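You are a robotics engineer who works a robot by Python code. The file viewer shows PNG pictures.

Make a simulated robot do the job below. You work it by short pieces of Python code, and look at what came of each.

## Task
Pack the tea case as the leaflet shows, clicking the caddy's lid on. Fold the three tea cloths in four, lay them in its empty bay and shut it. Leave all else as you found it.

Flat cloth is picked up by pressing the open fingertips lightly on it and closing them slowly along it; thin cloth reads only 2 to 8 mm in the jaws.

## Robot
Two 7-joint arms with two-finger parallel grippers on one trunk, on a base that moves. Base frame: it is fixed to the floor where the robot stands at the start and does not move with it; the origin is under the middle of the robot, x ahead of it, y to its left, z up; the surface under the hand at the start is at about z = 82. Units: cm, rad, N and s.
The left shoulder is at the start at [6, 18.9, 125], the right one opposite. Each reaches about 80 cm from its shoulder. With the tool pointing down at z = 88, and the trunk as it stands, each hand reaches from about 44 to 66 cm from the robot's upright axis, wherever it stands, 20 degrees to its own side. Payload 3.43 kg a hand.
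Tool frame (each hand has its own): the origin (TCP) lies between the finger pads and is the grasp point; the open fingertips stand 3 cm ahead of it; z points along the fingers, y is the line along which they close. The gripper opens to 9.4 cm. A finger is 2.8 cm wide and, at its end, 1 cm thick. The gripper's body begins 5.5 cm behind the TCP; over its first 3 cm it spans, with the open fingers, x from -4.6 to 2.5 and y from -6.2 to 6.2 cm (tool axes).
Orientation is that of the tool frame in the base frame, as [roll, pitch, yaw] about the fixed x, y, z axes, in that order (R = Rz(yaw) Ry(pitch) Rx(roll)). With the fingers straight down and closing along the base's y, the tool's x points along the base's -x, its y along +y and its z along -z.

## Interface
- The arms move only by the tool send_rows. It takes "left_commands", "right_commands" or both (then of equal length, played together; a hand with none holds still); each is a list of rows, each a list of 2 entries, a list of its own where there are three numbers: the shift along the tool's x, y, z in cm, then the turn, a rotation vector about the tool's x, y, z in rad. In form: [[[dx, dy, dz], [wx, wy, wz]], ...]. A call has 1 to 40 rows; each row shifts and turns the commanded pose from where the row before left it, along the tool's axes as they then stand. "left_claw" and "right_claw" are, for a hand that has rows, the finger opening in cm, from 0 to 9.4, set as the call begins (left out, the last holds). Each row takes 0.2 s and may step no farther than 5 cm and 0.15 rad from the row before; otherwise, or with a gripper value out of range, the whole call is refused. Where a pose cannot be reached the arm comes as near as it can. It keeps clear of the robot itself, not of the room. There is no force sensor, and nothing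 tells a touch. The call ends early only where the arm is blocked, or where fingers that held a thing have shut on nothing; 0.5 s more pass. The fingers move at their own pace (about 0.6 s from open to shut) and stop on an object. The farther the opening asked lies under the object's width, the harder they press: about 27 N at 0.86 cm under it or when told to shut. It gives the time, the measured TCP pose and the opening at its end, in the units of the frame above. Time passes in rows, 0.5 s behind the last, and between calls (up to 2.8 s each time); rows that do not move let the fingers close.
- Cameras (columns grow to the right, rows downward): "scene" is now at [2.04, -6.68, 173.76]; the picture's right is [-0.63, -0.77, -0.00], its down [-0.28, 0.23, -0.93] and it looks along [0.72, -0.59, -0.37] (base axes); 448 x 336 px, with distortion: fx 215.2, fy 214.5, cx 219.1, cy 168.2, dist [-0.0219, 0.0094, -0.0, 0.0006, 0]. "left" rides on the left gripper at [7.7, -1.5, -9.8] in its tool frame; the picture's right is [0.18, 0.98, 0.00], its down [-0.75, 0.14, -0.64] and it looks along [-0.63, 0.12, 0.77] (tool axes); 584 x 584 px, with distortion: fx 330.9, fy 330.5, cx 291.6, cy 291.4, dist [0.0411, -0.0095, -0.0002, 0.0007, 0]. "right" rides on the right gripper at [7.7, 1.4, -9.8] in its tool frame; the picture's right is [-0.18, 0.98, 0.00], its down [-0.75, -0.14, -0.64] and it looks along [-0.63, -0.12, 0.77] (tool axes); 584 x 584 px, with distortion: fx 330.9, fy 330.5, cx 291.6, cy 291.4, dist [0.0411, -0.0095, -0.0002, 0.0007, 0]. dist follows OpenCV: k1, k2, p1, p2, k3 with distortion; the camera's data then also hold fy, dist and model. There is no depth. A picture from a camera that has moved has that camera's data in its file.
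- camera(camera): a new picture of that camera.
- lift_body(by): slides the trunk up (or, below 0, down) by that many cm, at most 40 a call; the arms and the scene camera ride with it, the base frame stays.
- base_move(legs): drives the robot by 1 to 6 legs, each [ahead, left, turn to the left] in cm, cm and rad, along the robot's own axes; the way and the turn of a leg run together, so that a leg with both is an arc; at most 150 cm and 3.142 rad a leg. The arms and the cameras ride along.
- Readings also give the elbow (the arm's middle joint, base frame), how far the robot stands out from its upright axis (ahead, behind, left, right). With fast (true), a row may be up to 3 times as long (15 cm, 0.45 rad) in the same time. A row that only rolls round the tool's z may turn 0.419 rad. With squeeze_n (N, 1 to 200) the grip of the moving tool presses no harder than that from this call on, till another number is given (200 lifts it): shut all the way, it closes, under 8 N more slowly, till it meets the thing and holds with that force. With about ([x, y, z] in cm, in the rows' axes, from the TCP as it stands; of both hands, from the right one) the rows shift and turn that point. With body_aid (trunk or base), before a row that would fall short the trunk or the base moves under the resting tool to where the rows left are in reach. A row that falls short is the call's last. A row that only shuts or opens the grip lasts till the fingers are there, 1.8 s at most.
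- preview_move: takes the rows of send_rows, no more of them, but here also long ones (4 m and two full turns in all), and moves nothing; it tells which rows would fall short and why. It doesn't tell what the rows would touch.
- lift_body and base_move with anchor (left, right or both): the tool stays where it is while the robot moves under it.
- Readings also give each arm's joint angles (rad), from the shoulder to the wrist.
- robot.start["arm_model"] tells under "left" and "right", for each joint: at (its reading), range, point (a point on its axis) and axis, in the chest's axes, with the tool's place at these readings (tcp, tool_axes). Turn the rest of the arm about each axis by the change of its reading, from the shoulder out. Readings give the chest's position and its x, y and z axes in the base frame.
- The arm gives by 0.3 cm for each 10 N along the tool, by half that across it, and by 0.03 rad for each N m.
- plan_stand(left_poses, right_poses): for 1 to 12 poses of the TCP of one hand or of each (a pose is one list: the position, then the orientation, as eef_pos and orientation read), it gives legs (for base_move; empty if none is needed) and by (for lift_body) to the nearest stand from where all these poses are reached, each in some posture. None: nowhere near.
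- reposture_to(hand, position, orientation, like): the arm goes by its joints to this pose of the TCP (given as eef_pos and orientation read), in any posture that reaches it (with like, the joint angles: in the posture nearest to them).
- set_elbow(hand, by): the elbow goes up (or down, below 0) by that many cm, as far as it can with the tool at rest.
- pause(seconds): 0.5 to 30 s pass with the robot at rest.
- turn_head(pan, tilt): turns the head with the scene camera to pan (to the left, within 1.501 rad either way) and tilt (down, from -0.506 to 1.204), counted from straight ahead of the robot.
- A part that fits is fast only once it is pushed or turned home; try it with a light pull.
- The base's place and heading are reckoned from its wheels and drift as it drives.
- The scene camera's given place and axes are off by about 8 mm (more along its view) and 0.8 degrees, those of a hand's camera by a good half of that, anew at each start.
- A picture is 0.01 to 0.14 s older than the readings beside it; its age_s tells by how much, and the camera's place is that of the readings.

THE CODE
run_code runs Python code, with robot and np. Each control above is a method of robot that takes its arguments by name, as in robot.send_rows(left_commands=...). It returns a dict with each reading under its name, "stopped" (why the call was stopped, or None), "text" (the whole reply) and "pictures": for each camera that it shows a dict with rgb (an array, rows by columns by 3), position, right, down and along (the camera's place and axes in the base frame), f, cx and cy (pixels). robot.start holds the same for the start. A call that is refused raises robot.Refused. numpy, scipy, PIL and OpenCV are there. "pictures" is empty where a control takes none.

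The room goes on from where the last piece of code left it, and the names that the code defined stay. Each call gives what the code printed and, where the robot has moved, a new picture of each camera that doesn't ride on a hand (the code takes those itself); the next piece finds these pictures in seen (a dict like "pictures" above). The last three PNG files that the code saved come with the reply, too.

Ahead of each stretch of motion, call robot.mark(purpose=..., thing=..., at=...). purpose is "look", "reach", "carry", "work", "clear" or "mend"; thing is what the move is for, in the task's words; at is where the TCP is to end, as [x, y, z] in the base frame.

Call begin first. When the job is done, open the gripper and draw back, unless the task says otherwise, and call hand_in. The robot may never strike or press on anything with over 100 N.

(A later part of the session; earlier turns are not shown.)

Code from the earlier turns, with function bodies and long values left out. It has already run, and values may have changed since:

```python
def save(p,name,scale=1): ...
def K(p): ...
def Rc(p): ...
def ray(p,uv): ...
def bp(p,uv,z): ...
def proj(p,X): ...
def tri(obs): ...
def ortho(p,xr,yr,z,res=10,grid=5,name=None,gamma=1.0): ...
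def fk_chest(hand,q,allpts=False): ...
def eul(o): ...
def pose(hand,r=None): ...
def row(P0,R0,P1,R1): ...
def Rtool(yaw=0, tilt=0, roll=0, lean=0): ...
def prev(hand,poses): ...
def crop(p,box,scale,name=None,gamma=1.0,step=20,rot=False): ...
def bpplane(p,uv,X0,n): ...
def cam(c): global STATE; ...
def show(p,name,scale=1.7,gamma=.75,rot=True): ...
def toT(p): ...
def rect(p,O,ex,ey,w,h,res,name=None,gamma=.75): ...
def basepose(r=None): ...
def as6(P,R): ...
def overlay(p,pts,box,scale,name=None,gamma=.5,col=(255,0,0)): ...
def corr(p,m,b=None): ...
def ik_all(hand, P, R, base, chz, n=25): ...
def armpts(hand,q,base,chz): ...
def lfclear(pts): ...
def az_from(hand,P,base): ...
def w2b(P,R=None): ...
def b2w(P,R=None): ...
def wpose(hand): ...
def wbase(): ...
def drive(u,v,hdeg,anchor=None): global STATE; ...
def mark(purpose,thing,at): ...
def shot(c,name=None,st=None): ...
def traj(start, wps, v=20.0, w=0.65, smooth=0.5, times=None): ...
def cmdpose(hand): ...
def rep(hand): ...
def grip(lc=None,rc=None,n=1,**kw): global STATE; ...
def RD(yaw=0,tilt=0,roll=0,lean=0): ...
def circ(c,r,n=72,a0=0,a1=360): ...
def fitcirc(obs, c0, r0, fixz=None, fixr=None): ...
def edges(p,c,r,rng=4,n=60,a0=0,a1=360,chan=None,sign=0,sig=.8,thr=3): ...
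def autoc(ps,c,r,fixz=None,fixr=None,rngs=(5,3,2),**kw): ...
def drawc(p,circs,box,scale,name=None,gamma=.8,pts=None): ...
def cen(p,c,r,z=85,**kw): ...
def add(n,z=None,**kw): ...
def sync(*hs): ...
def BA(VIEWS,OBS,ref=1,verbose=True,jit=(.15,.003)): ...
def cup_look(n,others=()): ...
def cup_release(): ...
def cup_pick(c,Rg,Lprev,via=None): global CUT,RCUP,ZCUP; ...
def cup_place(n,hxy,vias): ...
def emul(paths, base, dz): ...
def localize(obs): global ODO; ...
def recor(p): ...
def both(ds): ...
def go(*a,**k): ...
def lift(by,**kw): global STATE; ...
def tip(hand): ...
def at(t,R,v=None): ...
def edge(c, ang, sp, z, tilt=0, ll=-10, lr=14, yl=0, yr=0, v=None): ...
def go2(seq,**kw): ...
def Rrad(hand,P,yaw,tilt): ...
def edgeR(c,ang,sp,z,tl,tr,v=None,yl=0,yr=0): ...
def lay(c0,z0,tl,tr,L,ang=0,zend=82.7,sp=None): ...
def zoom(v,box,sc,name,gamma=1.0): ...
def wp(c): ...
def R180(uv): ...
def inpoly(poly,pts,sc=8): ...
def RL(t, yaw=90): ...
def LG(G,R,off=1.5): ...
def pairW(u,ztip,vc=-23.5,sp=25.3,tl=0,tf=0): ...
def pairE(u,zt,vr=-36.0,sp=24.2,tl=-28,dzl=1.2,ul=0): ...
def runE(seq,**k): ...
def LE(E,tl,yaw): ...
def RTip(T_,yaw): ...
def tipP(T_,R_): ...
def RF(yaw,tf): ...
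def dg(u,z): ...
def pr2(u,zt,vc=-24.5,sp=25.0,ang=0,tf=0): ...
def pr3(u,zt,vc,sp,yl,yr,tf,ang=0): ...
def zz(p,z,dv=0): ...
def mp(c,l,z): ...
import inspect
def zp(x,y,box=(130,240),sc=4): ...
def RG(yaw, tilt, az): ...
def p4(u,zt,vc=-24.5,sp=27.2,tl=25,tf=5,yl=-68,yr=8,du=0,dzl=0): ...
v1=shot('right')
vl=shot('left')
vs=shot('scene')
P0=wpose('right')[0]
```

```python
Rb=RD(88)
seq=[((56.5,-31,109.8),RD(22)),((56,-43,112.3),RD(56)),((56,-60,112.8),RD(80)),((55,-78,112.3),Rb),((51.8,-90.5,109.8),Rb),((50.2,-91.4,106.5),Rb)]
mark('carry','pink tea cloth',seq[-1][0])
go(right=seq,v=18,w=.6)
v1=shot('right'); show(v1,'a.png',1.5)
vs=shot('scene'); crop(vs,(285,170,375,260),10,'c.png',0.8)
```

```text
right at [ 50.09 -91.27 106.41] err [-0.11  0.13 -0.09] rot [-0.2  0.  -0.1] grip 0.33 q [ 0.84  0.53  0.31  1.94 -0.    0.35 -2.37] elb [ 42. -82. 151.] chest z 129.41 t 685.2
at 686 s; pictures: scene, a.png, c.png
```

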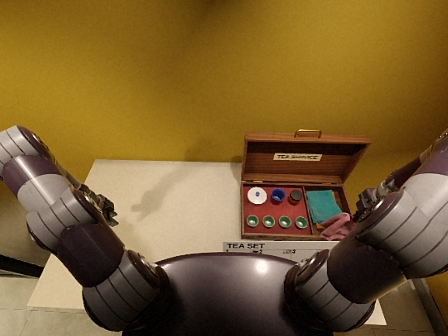

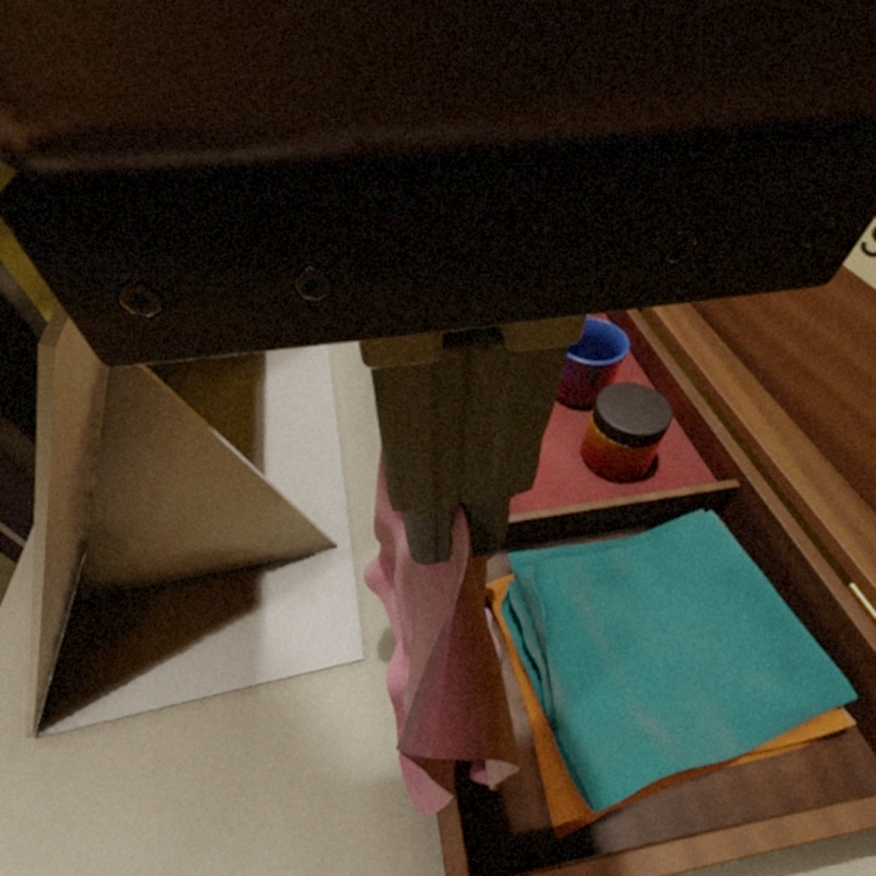

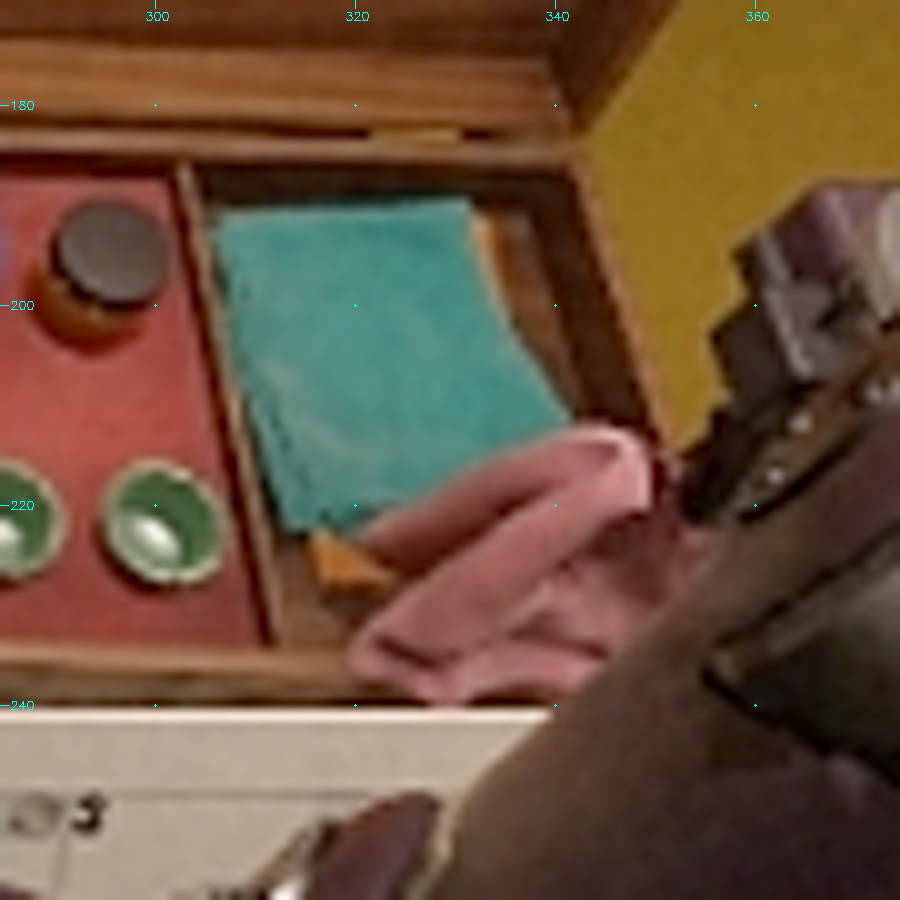

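```python
seq=[((50.0,-91.2,102.6),Rb),((53.5,-91.0,101.6),Rb),((58.7,-91.0,99.6),Rb),((62.3,-91.1,96.6),Rb)]
mark('carry','pink tea cloth',seq[-1][0])
go(right=seq,v=8)
v1=shot('right'); show(v1,'a.png',1.5)
vs=shot('scene'); crop(vs,(285,170,375,260),10,'c.png',0.8)
```

```text
right at [ 62.21 -90.94  96.53] err [-0.09  0.16 -0.07] rot [-0.1  0.  -0.2] grip 0.33 q [ 0.63  0.98  0.26  1.48  0.    0.43 -2.16] elb [ 50. -82. 140.] chest z 129.39 t 689.0
at 689 s; pictures: scene, a.png, c.png
```

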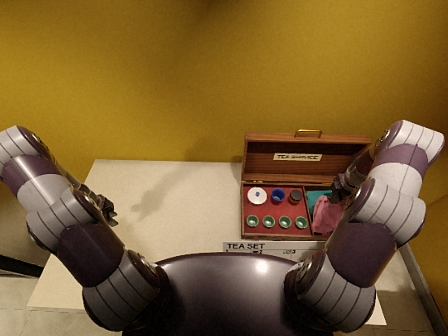

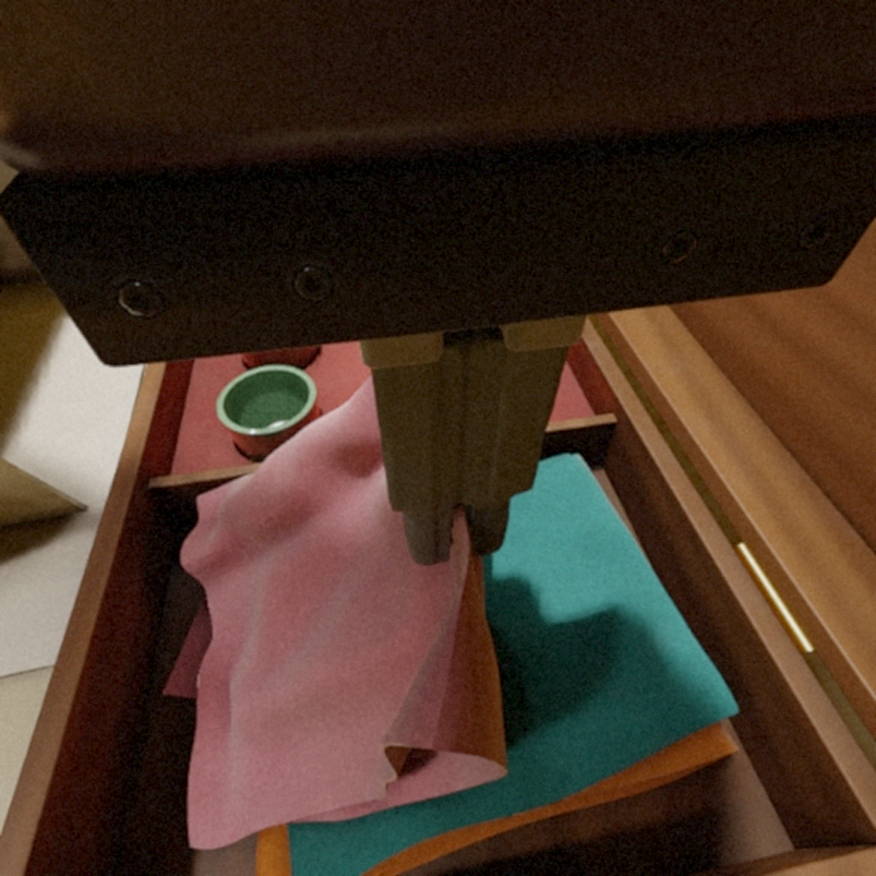

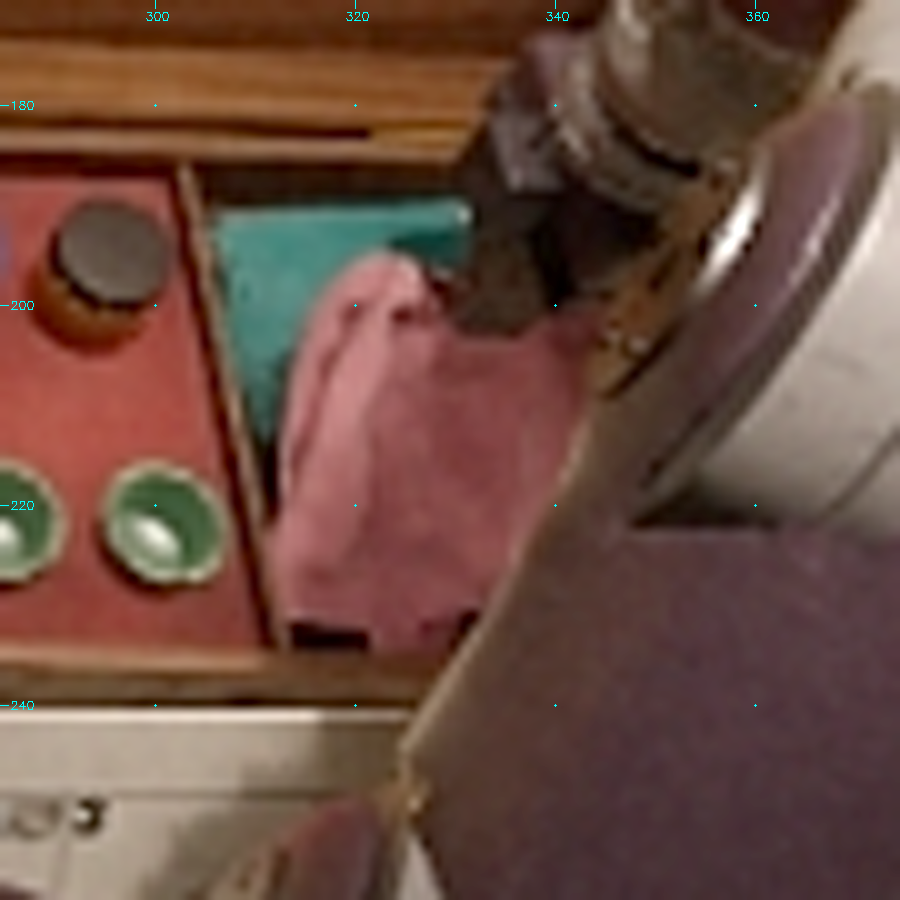

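```python
zoom(v1,(90,280,360,584),4,'a.png',0.6)
for nm,p in dict(inner=(165,693),C2=(193,845),crL=(197,497),bulge=(181,560),ridge=(505,772),notch=(388,745),inner_e=(200,600),inner_e2=(196,698)).items():
    print(nm,[np.round(bp(v1,R180((p[0]/1.5,p[1]/1.5)),z),1) for z in (83.6,85,86.5,88)])
X,e=tri([(v1,R180((165/1.5,693/1.5))),(vs,(324,235))]);print(X,e)
crop(vs,(300,190,345,240),20,'c.png',0.6,step=5)
```

```text
inner [array([ 50.6, -90.6,  83.6]), array([ 51.2, -91.1,  85. ]), array([ 51.9, -91.6,  86.5]), array([ 52.5, -92. ,  88. ])]
C2 [array([ 52.2, -95.8,  83.6]), array([ 52.7, -96. ,  85. ]), array([ 53.3, -96.1,  86.5]), array([ 53.8, -96.3,  88. ])]
crL [array([ 51. , -81. ,  83.6]), array([ 51.6, -82. ,  85. ]), array([ 52.2, -83.2,  86.5]), array([ 52.8, -84.3,  88. ])]
bulge [array([ 50.6, -84.6,  83.6]), array([ 51.2, -85.4,  85. ]), array([ 51.8, -86.3,  86.5]), array([ 52.5, -87.2,  88. ])]
ridge [array([ 63.4, -96.2,  83.6]), array([ 63.2, -96.3,  85. ]), array([ 63. , -96.5,  86.5]), array([ 62.8, -96.6,  88. ])]
notch [array([ 59.2, -94.4,  83.6]), array([ 59.3, -94.7,  85. ]), array([ 59.4, -94.9,  86.5]), array([ 59.5, -95.1,  88. ])]
inner_e [array([ 51.6, -86.9,  83.6]), array([ 52.2, -87.6,  85. ]), array([ 52.8, -88.3,  86.5]), array([ 53.3, -89. ,  88. ])]
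inner_e2 [array([ 51.8, -91.1,  83.6]), array([ 52.4, -91.5,  85. ]), array([ 52.9, -92. ,  86.5]), array([ 53.5, -92.4,  88. ])]
[ 50.59165139 -89.42414672  81.91690627] [17.812719856670327, 2.5434800317990174]
at 689 s; pictures: a.png, c.png
```

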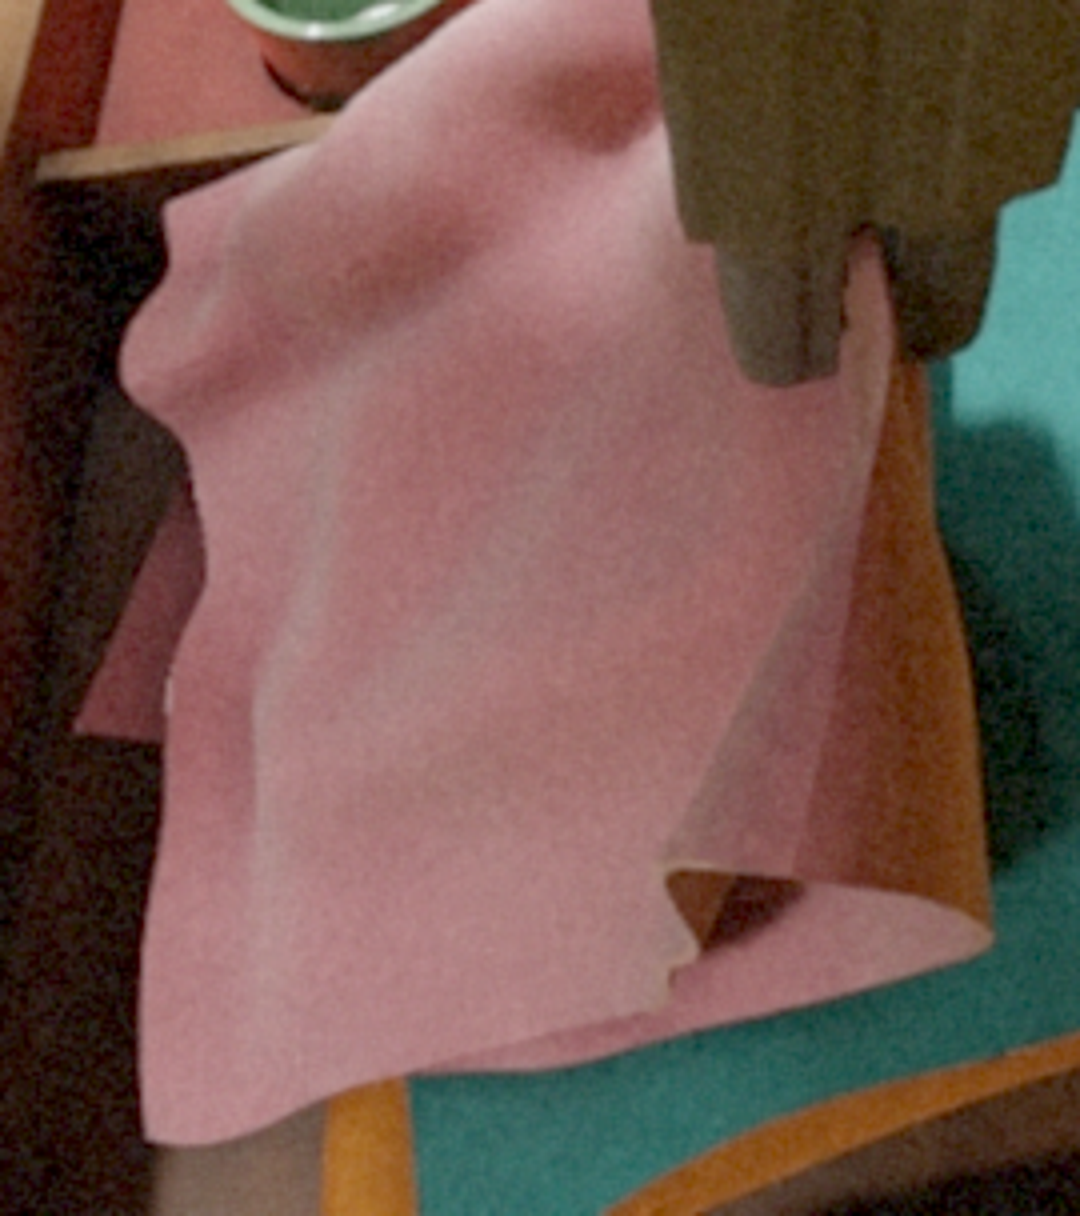

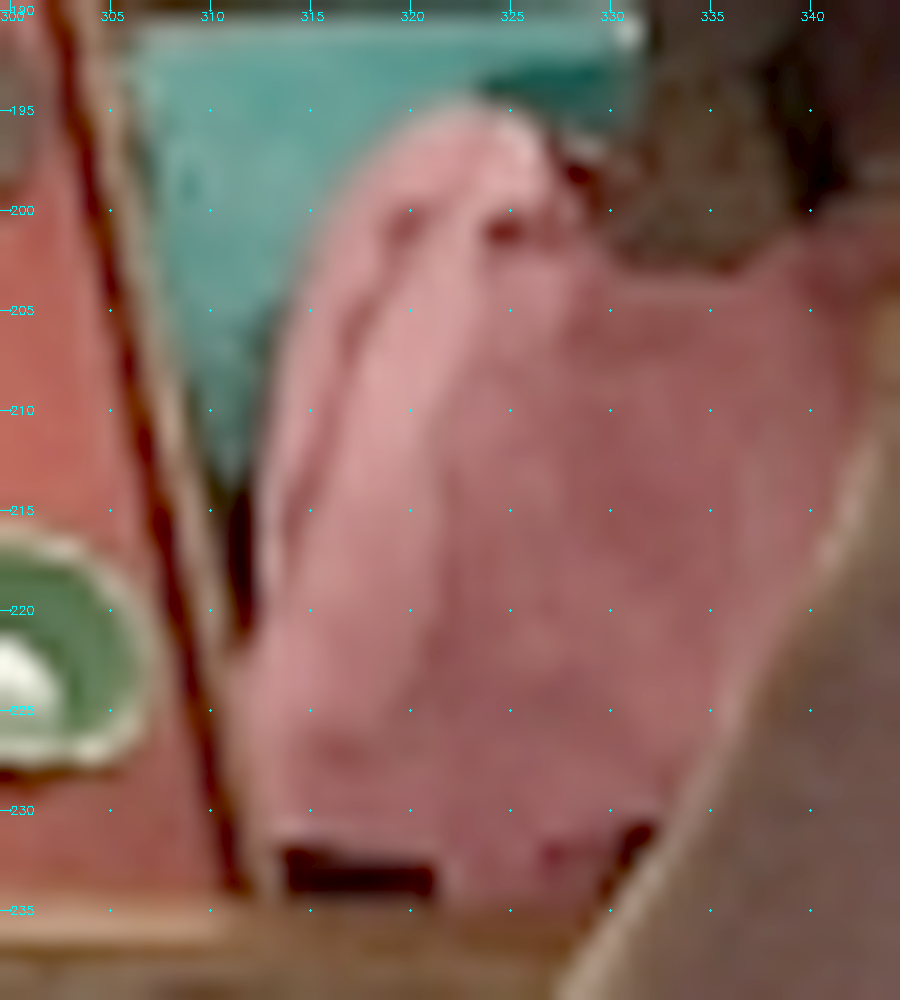

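```python
zoom(v1,(230,440,360,560),8,'a.png',0.5)
```

```text
at 689 s; pictures: a.png
```

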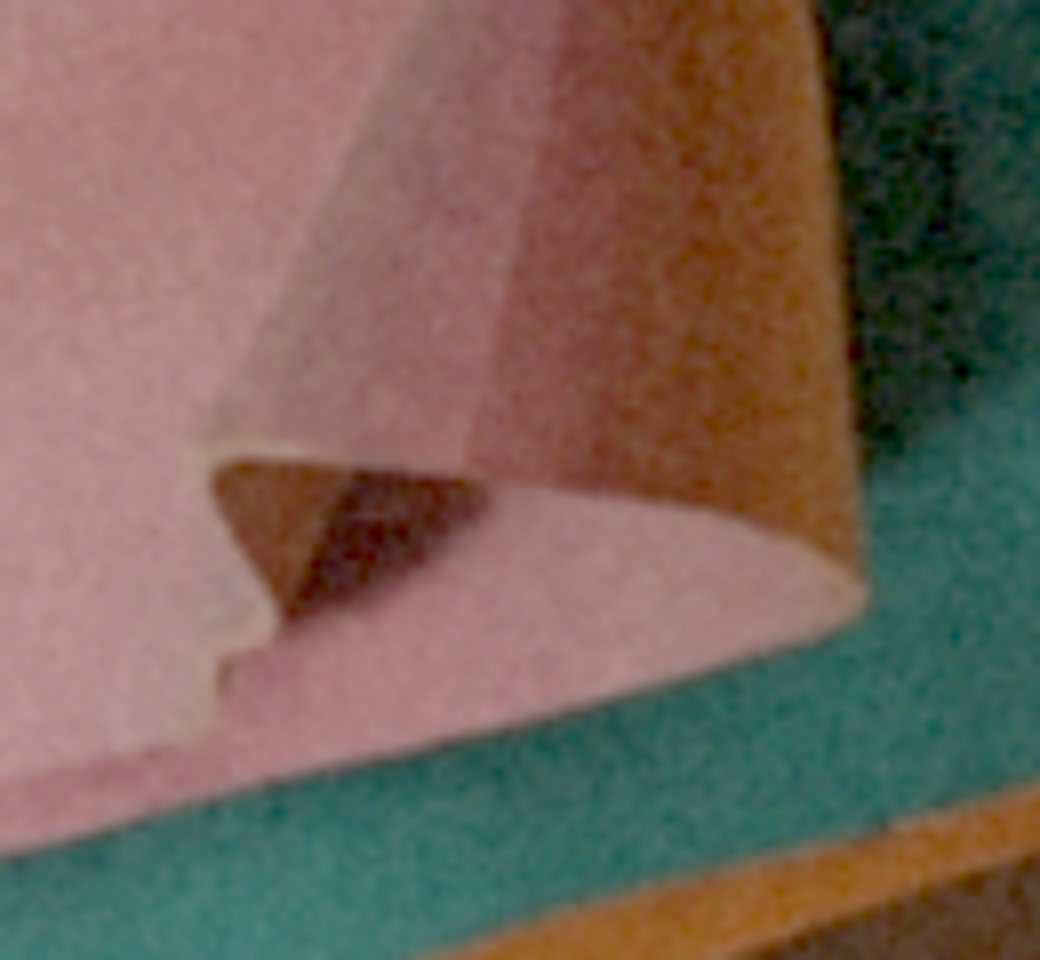

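```python
RLh=RG(-45,72,-45)
rs=[((58.5,-91,103.5),Rb),((55.5,-89.5,110.5),Rb),((55.5,-78,112.8),RD(85)),((56,-60,113.2),RD(55)),((57,-43,113.2),RD(8)),((58,-29,113),RD(-42))]
p0,R0=cmdpose('left'); 
ls=[(wpose('left')[0],RG(-68,6,-68)),(wpose('left')[0],RG(-68,6,-68)),tipP((53,-4,93.5),RG(-64,16,-64)),tipP((51.5,-7,94),RG(-58,34,-58)),tipP((50,-10,95),RG(-51,54,-51)),tipP((48.5,-13.5,96),RLh)]
go(left=ls,right=rs,dry=True)
go(left=ls+[tipP((56.5,-24,96),RLh)],dry=True)
```

```text
PREVIEW 27 rows: every row is in reach
PREVIEW 16 rows: every row is in reach
at 689 s; pictures: scene
```

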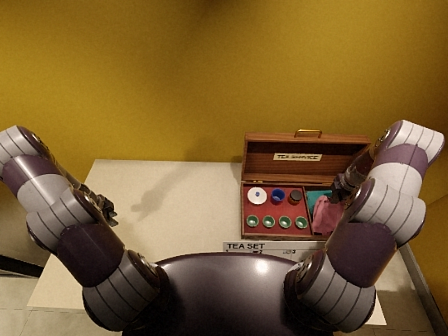

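```python
mark('mend','pink tea cloth',rs[-1][0])
rs2=[rs[0]+(10,),rs[1]+(12,)]+rs[2:]
go(left=ls,right=rs2,lc=3.0,v=18,w=.6)
v1=shot('right'); show(v1,'a.png',1.5)
vl=shot('left'); show(vl,'b.png',1.5)
vs=shot('scene'); crop(vs,(120,160,220,260),9,'c.png',0.8)
```

```text
left at [ 46.41 -11.53  96.96] err [-0.07 -0.05  0.03] rot [ 0.1  0.2 -0.4] grip 2.97 q [ 1.37  1.36  0.13  1.84 -2.1  -1.15 -0.17] elb [ 33.   4. 131.] chest z 129.39 t 696.7
right at [ 57.93 -28.83 113.03] err [-0.07  0.17  0.03] rot [-0.   0.   0.2] grip 0.33 q [-0.86  0.77  0.07  1.47  0.    0.84  1.59] elb [ 43. -46. 149.] chest z 129.39 t 696.7
at 697 s; pictures: scene, a.png, b.png, c.png
```

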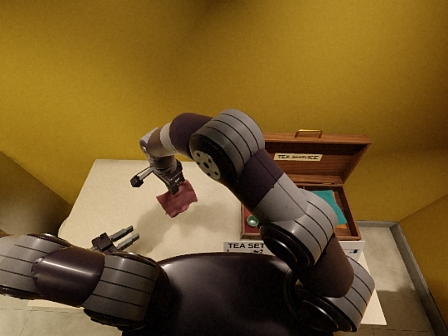

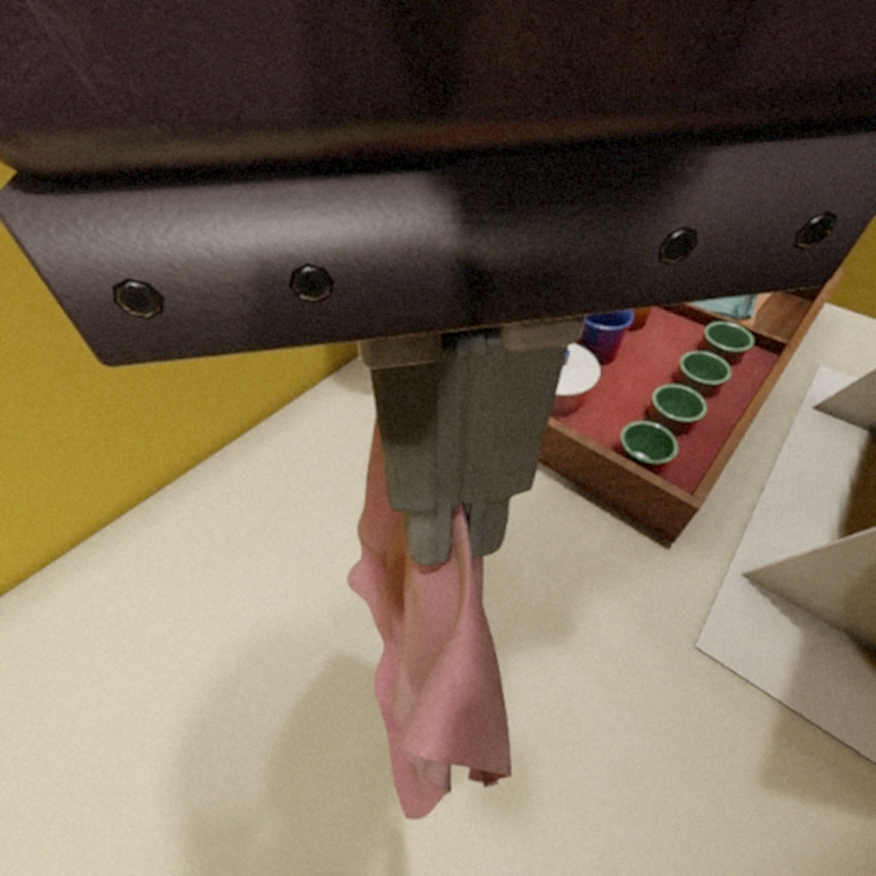

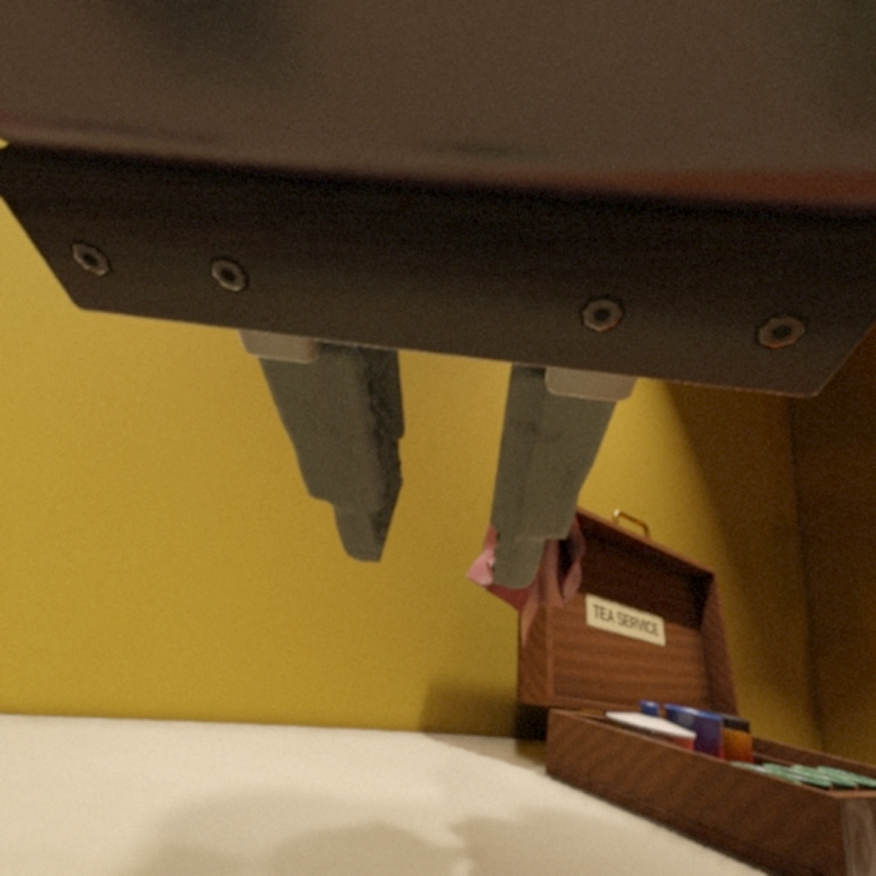

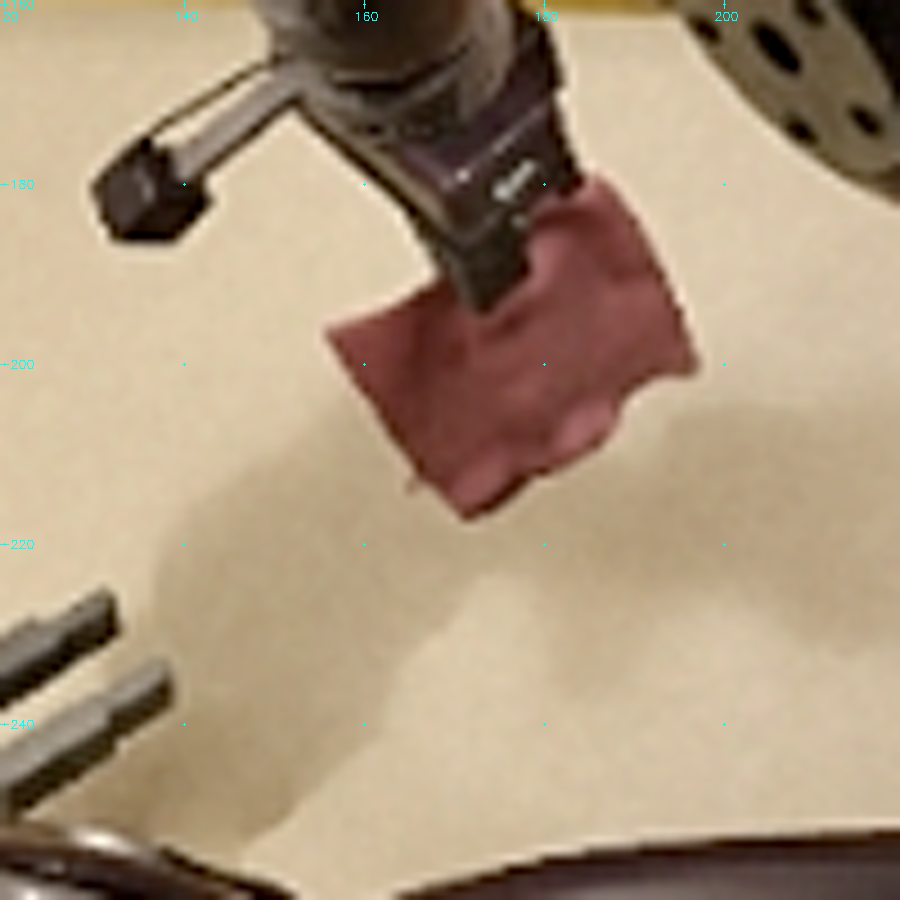

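```python
zoom(vl,(290,320,410,440),8,'b.png',0.7)
zoom(v1,(220,440,360,560),8,'a.png',0.8)
for nm,p,s in [('C2',(415,818),(165,214)),('C3',(508,775),(171.5,217.3)),('hood',(402,745),(156,196))]:
    X,e=tri([(v1,R180((p[0]/1.5,p[1]/1.5))),(vs,s)]); print(nm,np.round(X,1),np.round(e,1),'in left cam',np.round(R180(proj(vl,X)[0]),0))
print('C1 ray',[np.round(bp(vl,R180((525/1.5,645/1.5)),z),1) for z in (92,93,94)])
```

```text
C2 [ 55.2 -23.3  95.3] [1.5 0.2] in left cam [328. 401.]
C3 [ 52.9 -26.6  97.8] [0.5 0.1] in left cam [383. 378.]
hood [ 55.2 -23.7 110.4] [1.8 0.1] in left cam [354. 231.]
C1 ray [array([-15. ,  60.7,  92. ]), array([27.1,  8.6, 93. ]), array([ 69.2, -43.5,  94. ])]
at 697 s; pictures: b.png, a.png
```

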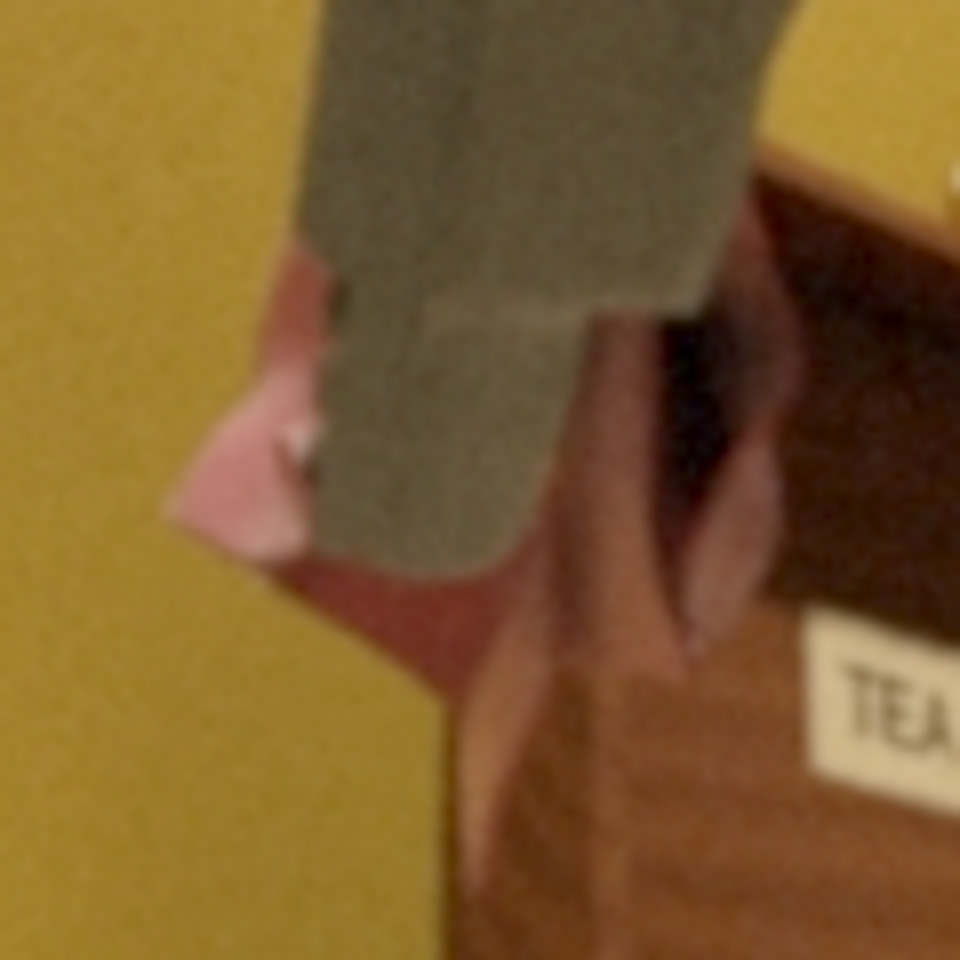

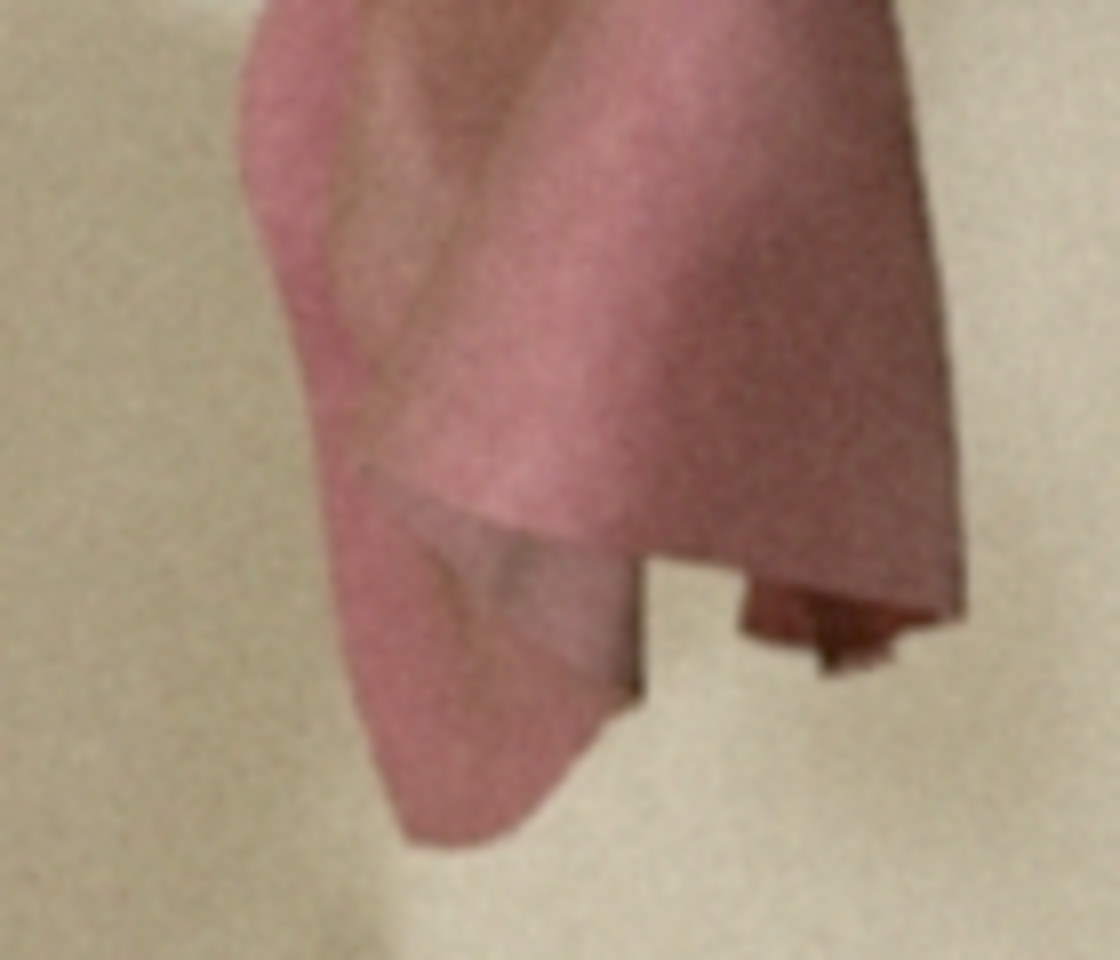

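```python
mark('mend','pink tea cloth',tipP((53.0,-21.2,97.2),RLh)[0])
go(left=[tipP((53.0,-21.2,97.2),RLh)],v=9)
v1=shot('right'); zoom(v1,(180,420,380,584),5,'a.png',0.8)
vl=shot('left'); zoom(vl,(190,220,430,480),4,'b.png',0.7)
vs=shot('scene'); crop(vs,(140,180,200,240),14,'c.png',0.8)
```

```text
left at [ 50.87 -19.32  98.14] err [-0.11 -0.14  0.01] rot [ 0.1  0.2 -0.4] grip 2.97 q [ 1.12  1.29  0.25  2.   -1.77 -1.15 -0.41] elb [ 40.   1. 131.] chest z 129.39 t 699.2
at 699 s; pictures: scene, a.png, b.png, c.png
```

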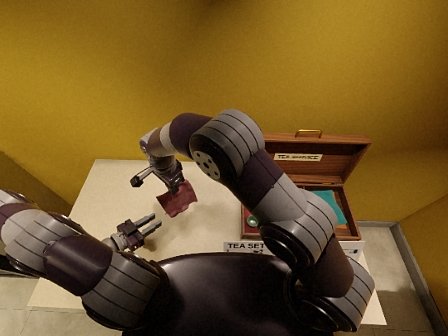

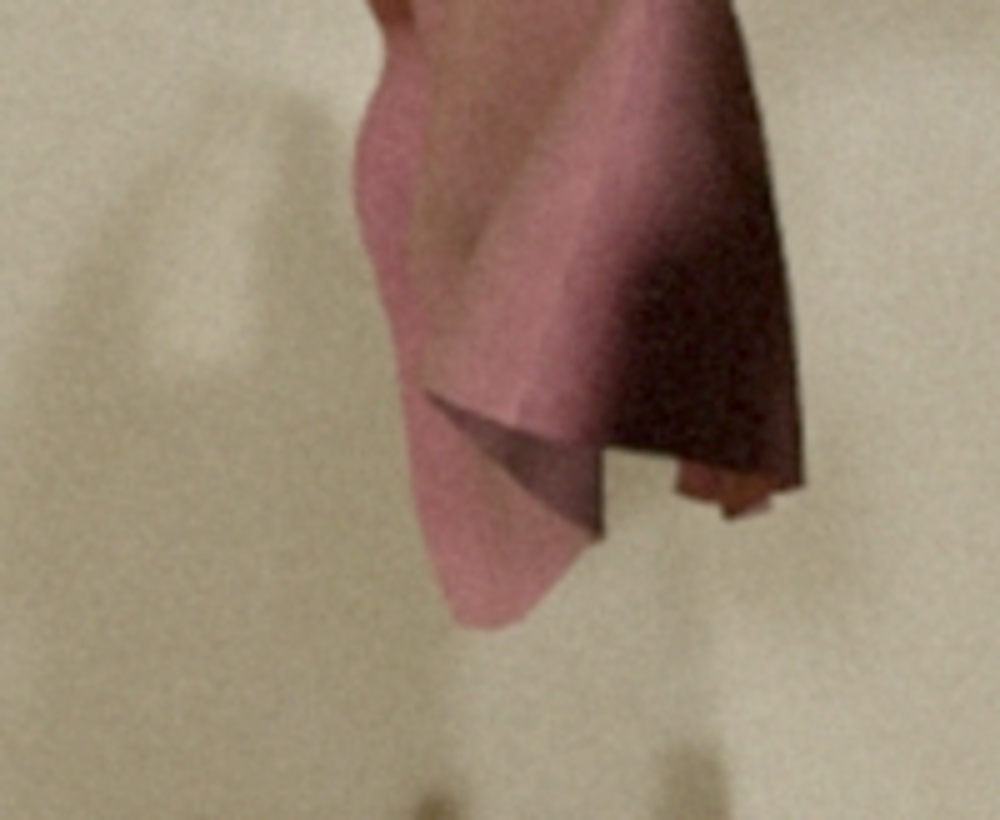

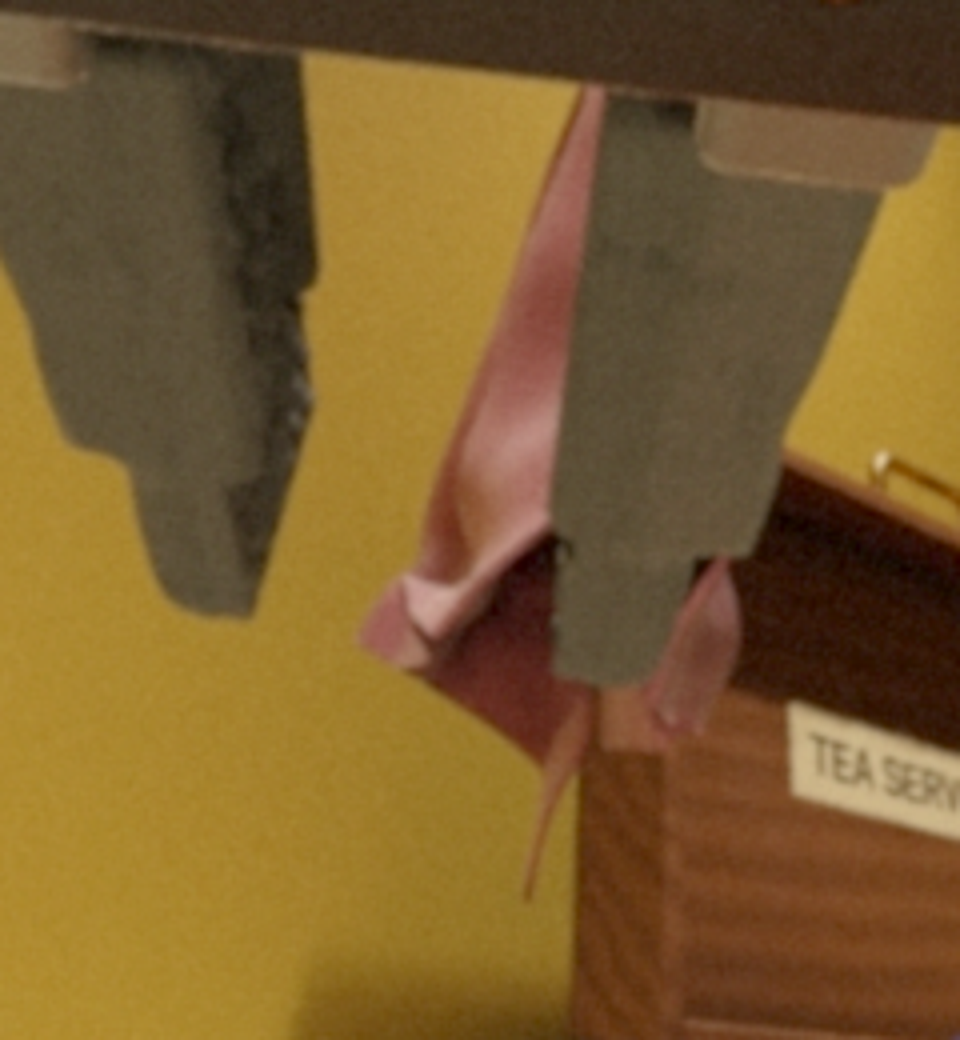

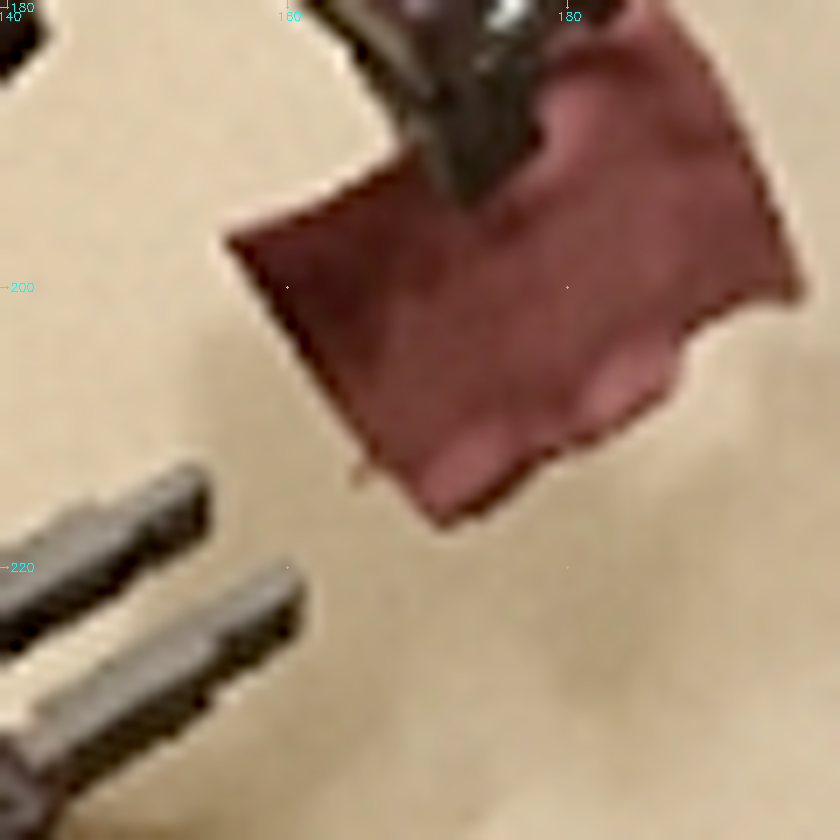

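```python
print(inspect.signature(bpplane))
C2=np.array([55.2,-23.3,95.3]); a=np.array([.707,-.707,0]); n=np.array([.707,.707,0])
print('C2 pred',(np.array(R180(proj(vl,C2)[0]))-[190,220])*4)
def onpl(v,uv,P,nn):
    d=ray(v,uv)[0];o=np.array(v['position']);return o+d*((P-o)@nn)/(d@nn)
T0=tip('left')
for nm,p in dict(hook=(405,578),low=(430,640),mid=(490,580),up=(550,515),C1=(528,903),Lfing=(255,615),Rfing=(557,678)).items():
    P=C2 if nm[1:]!='fing' else T0
    if nm=='C1': P=C2+5*a
    X=onpl(vl,R180((190+p[0]/4,220+p[1]/4)),P,a); print(nm,np.round(X,2),'lateral',round((X-T0)@n,2))
for nm,p,q in [('hook',(405,578),(455,622)),('low',(430,640),(520,620)),('up',(550,515),(600,540))]:
    X,e=tri([(vl,R180((190+p[0]/4,220+p[1]/4))),(v1,R180((180+q[0]/5,420+q[1]/5)))]);print(nm,np.round(X,2),np.round(e,1),'along',round((X-T0)@a,2),'lat',round((X-T0)@n,2))
```

```text
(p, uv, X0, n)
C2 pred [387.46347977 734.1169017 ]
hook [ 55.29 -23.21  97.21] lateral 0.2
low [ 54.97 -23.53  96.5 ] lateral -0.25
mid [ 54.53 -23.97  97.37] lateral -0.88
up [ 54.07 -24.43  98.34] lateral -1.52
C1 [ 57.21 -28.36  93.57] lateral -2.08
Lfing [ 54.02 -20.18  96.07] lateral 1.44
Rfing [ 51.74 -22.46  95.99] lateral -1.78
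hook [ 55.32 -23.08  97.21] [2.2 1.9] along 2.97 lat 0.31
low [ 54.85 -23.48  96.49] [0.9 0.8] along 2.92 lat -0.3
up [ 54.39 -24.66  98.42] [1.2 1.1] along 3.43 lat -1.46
at 699 s; pictures: none, as the robot has not moved
```

```python
Tg=np.array([53.0,-21.2,97.2])+5.0*a-0.55*n+[0,0,0.25]
mark('mend','pink tea cloth',tipP(Tg,RLh)[0])
go(left=[tipP(Tg-3.2*a,RLh),tipP(Tg,RLh)],lc=3.4,v=6)
vl0=shot('left'); zoom(vl0,(190,220,430,480),4,'a.png',0.7)
grip(lc=0,squeeze_n=30)
vl=shot('left'); zoom(vl,(190,220,430,480),4,'b.png',0.7)
v1=shot('right'); zoom(v1,(180,420,380,584),5,'c.png',0.8)
```

```text
left at [ 54.01 -23.18  98.43] err [-0.12 -0.07  0.05] rot [ 0.1  0.3 -0.4] grip 3.37 q [ 0.92  1.34  0.16  2.11 -1.55 -1.22 -0.49] elb [ 46.  -2. 131.] chest z 129.41 t 700.9
left at [ 53.99 -23.16  98.42] err [-0.14 -0.05  0.04] rot [-0.   0.3 -0.3] grip 0.2 q [ 0.92  1.34  0.16  2.11 -1.55 -1.22 -0.49] elb [ 46.  -2. 131.] chest z 129.41 t 702.2
at 703 s; pictures: scene, a.png, b.png, c.png
```

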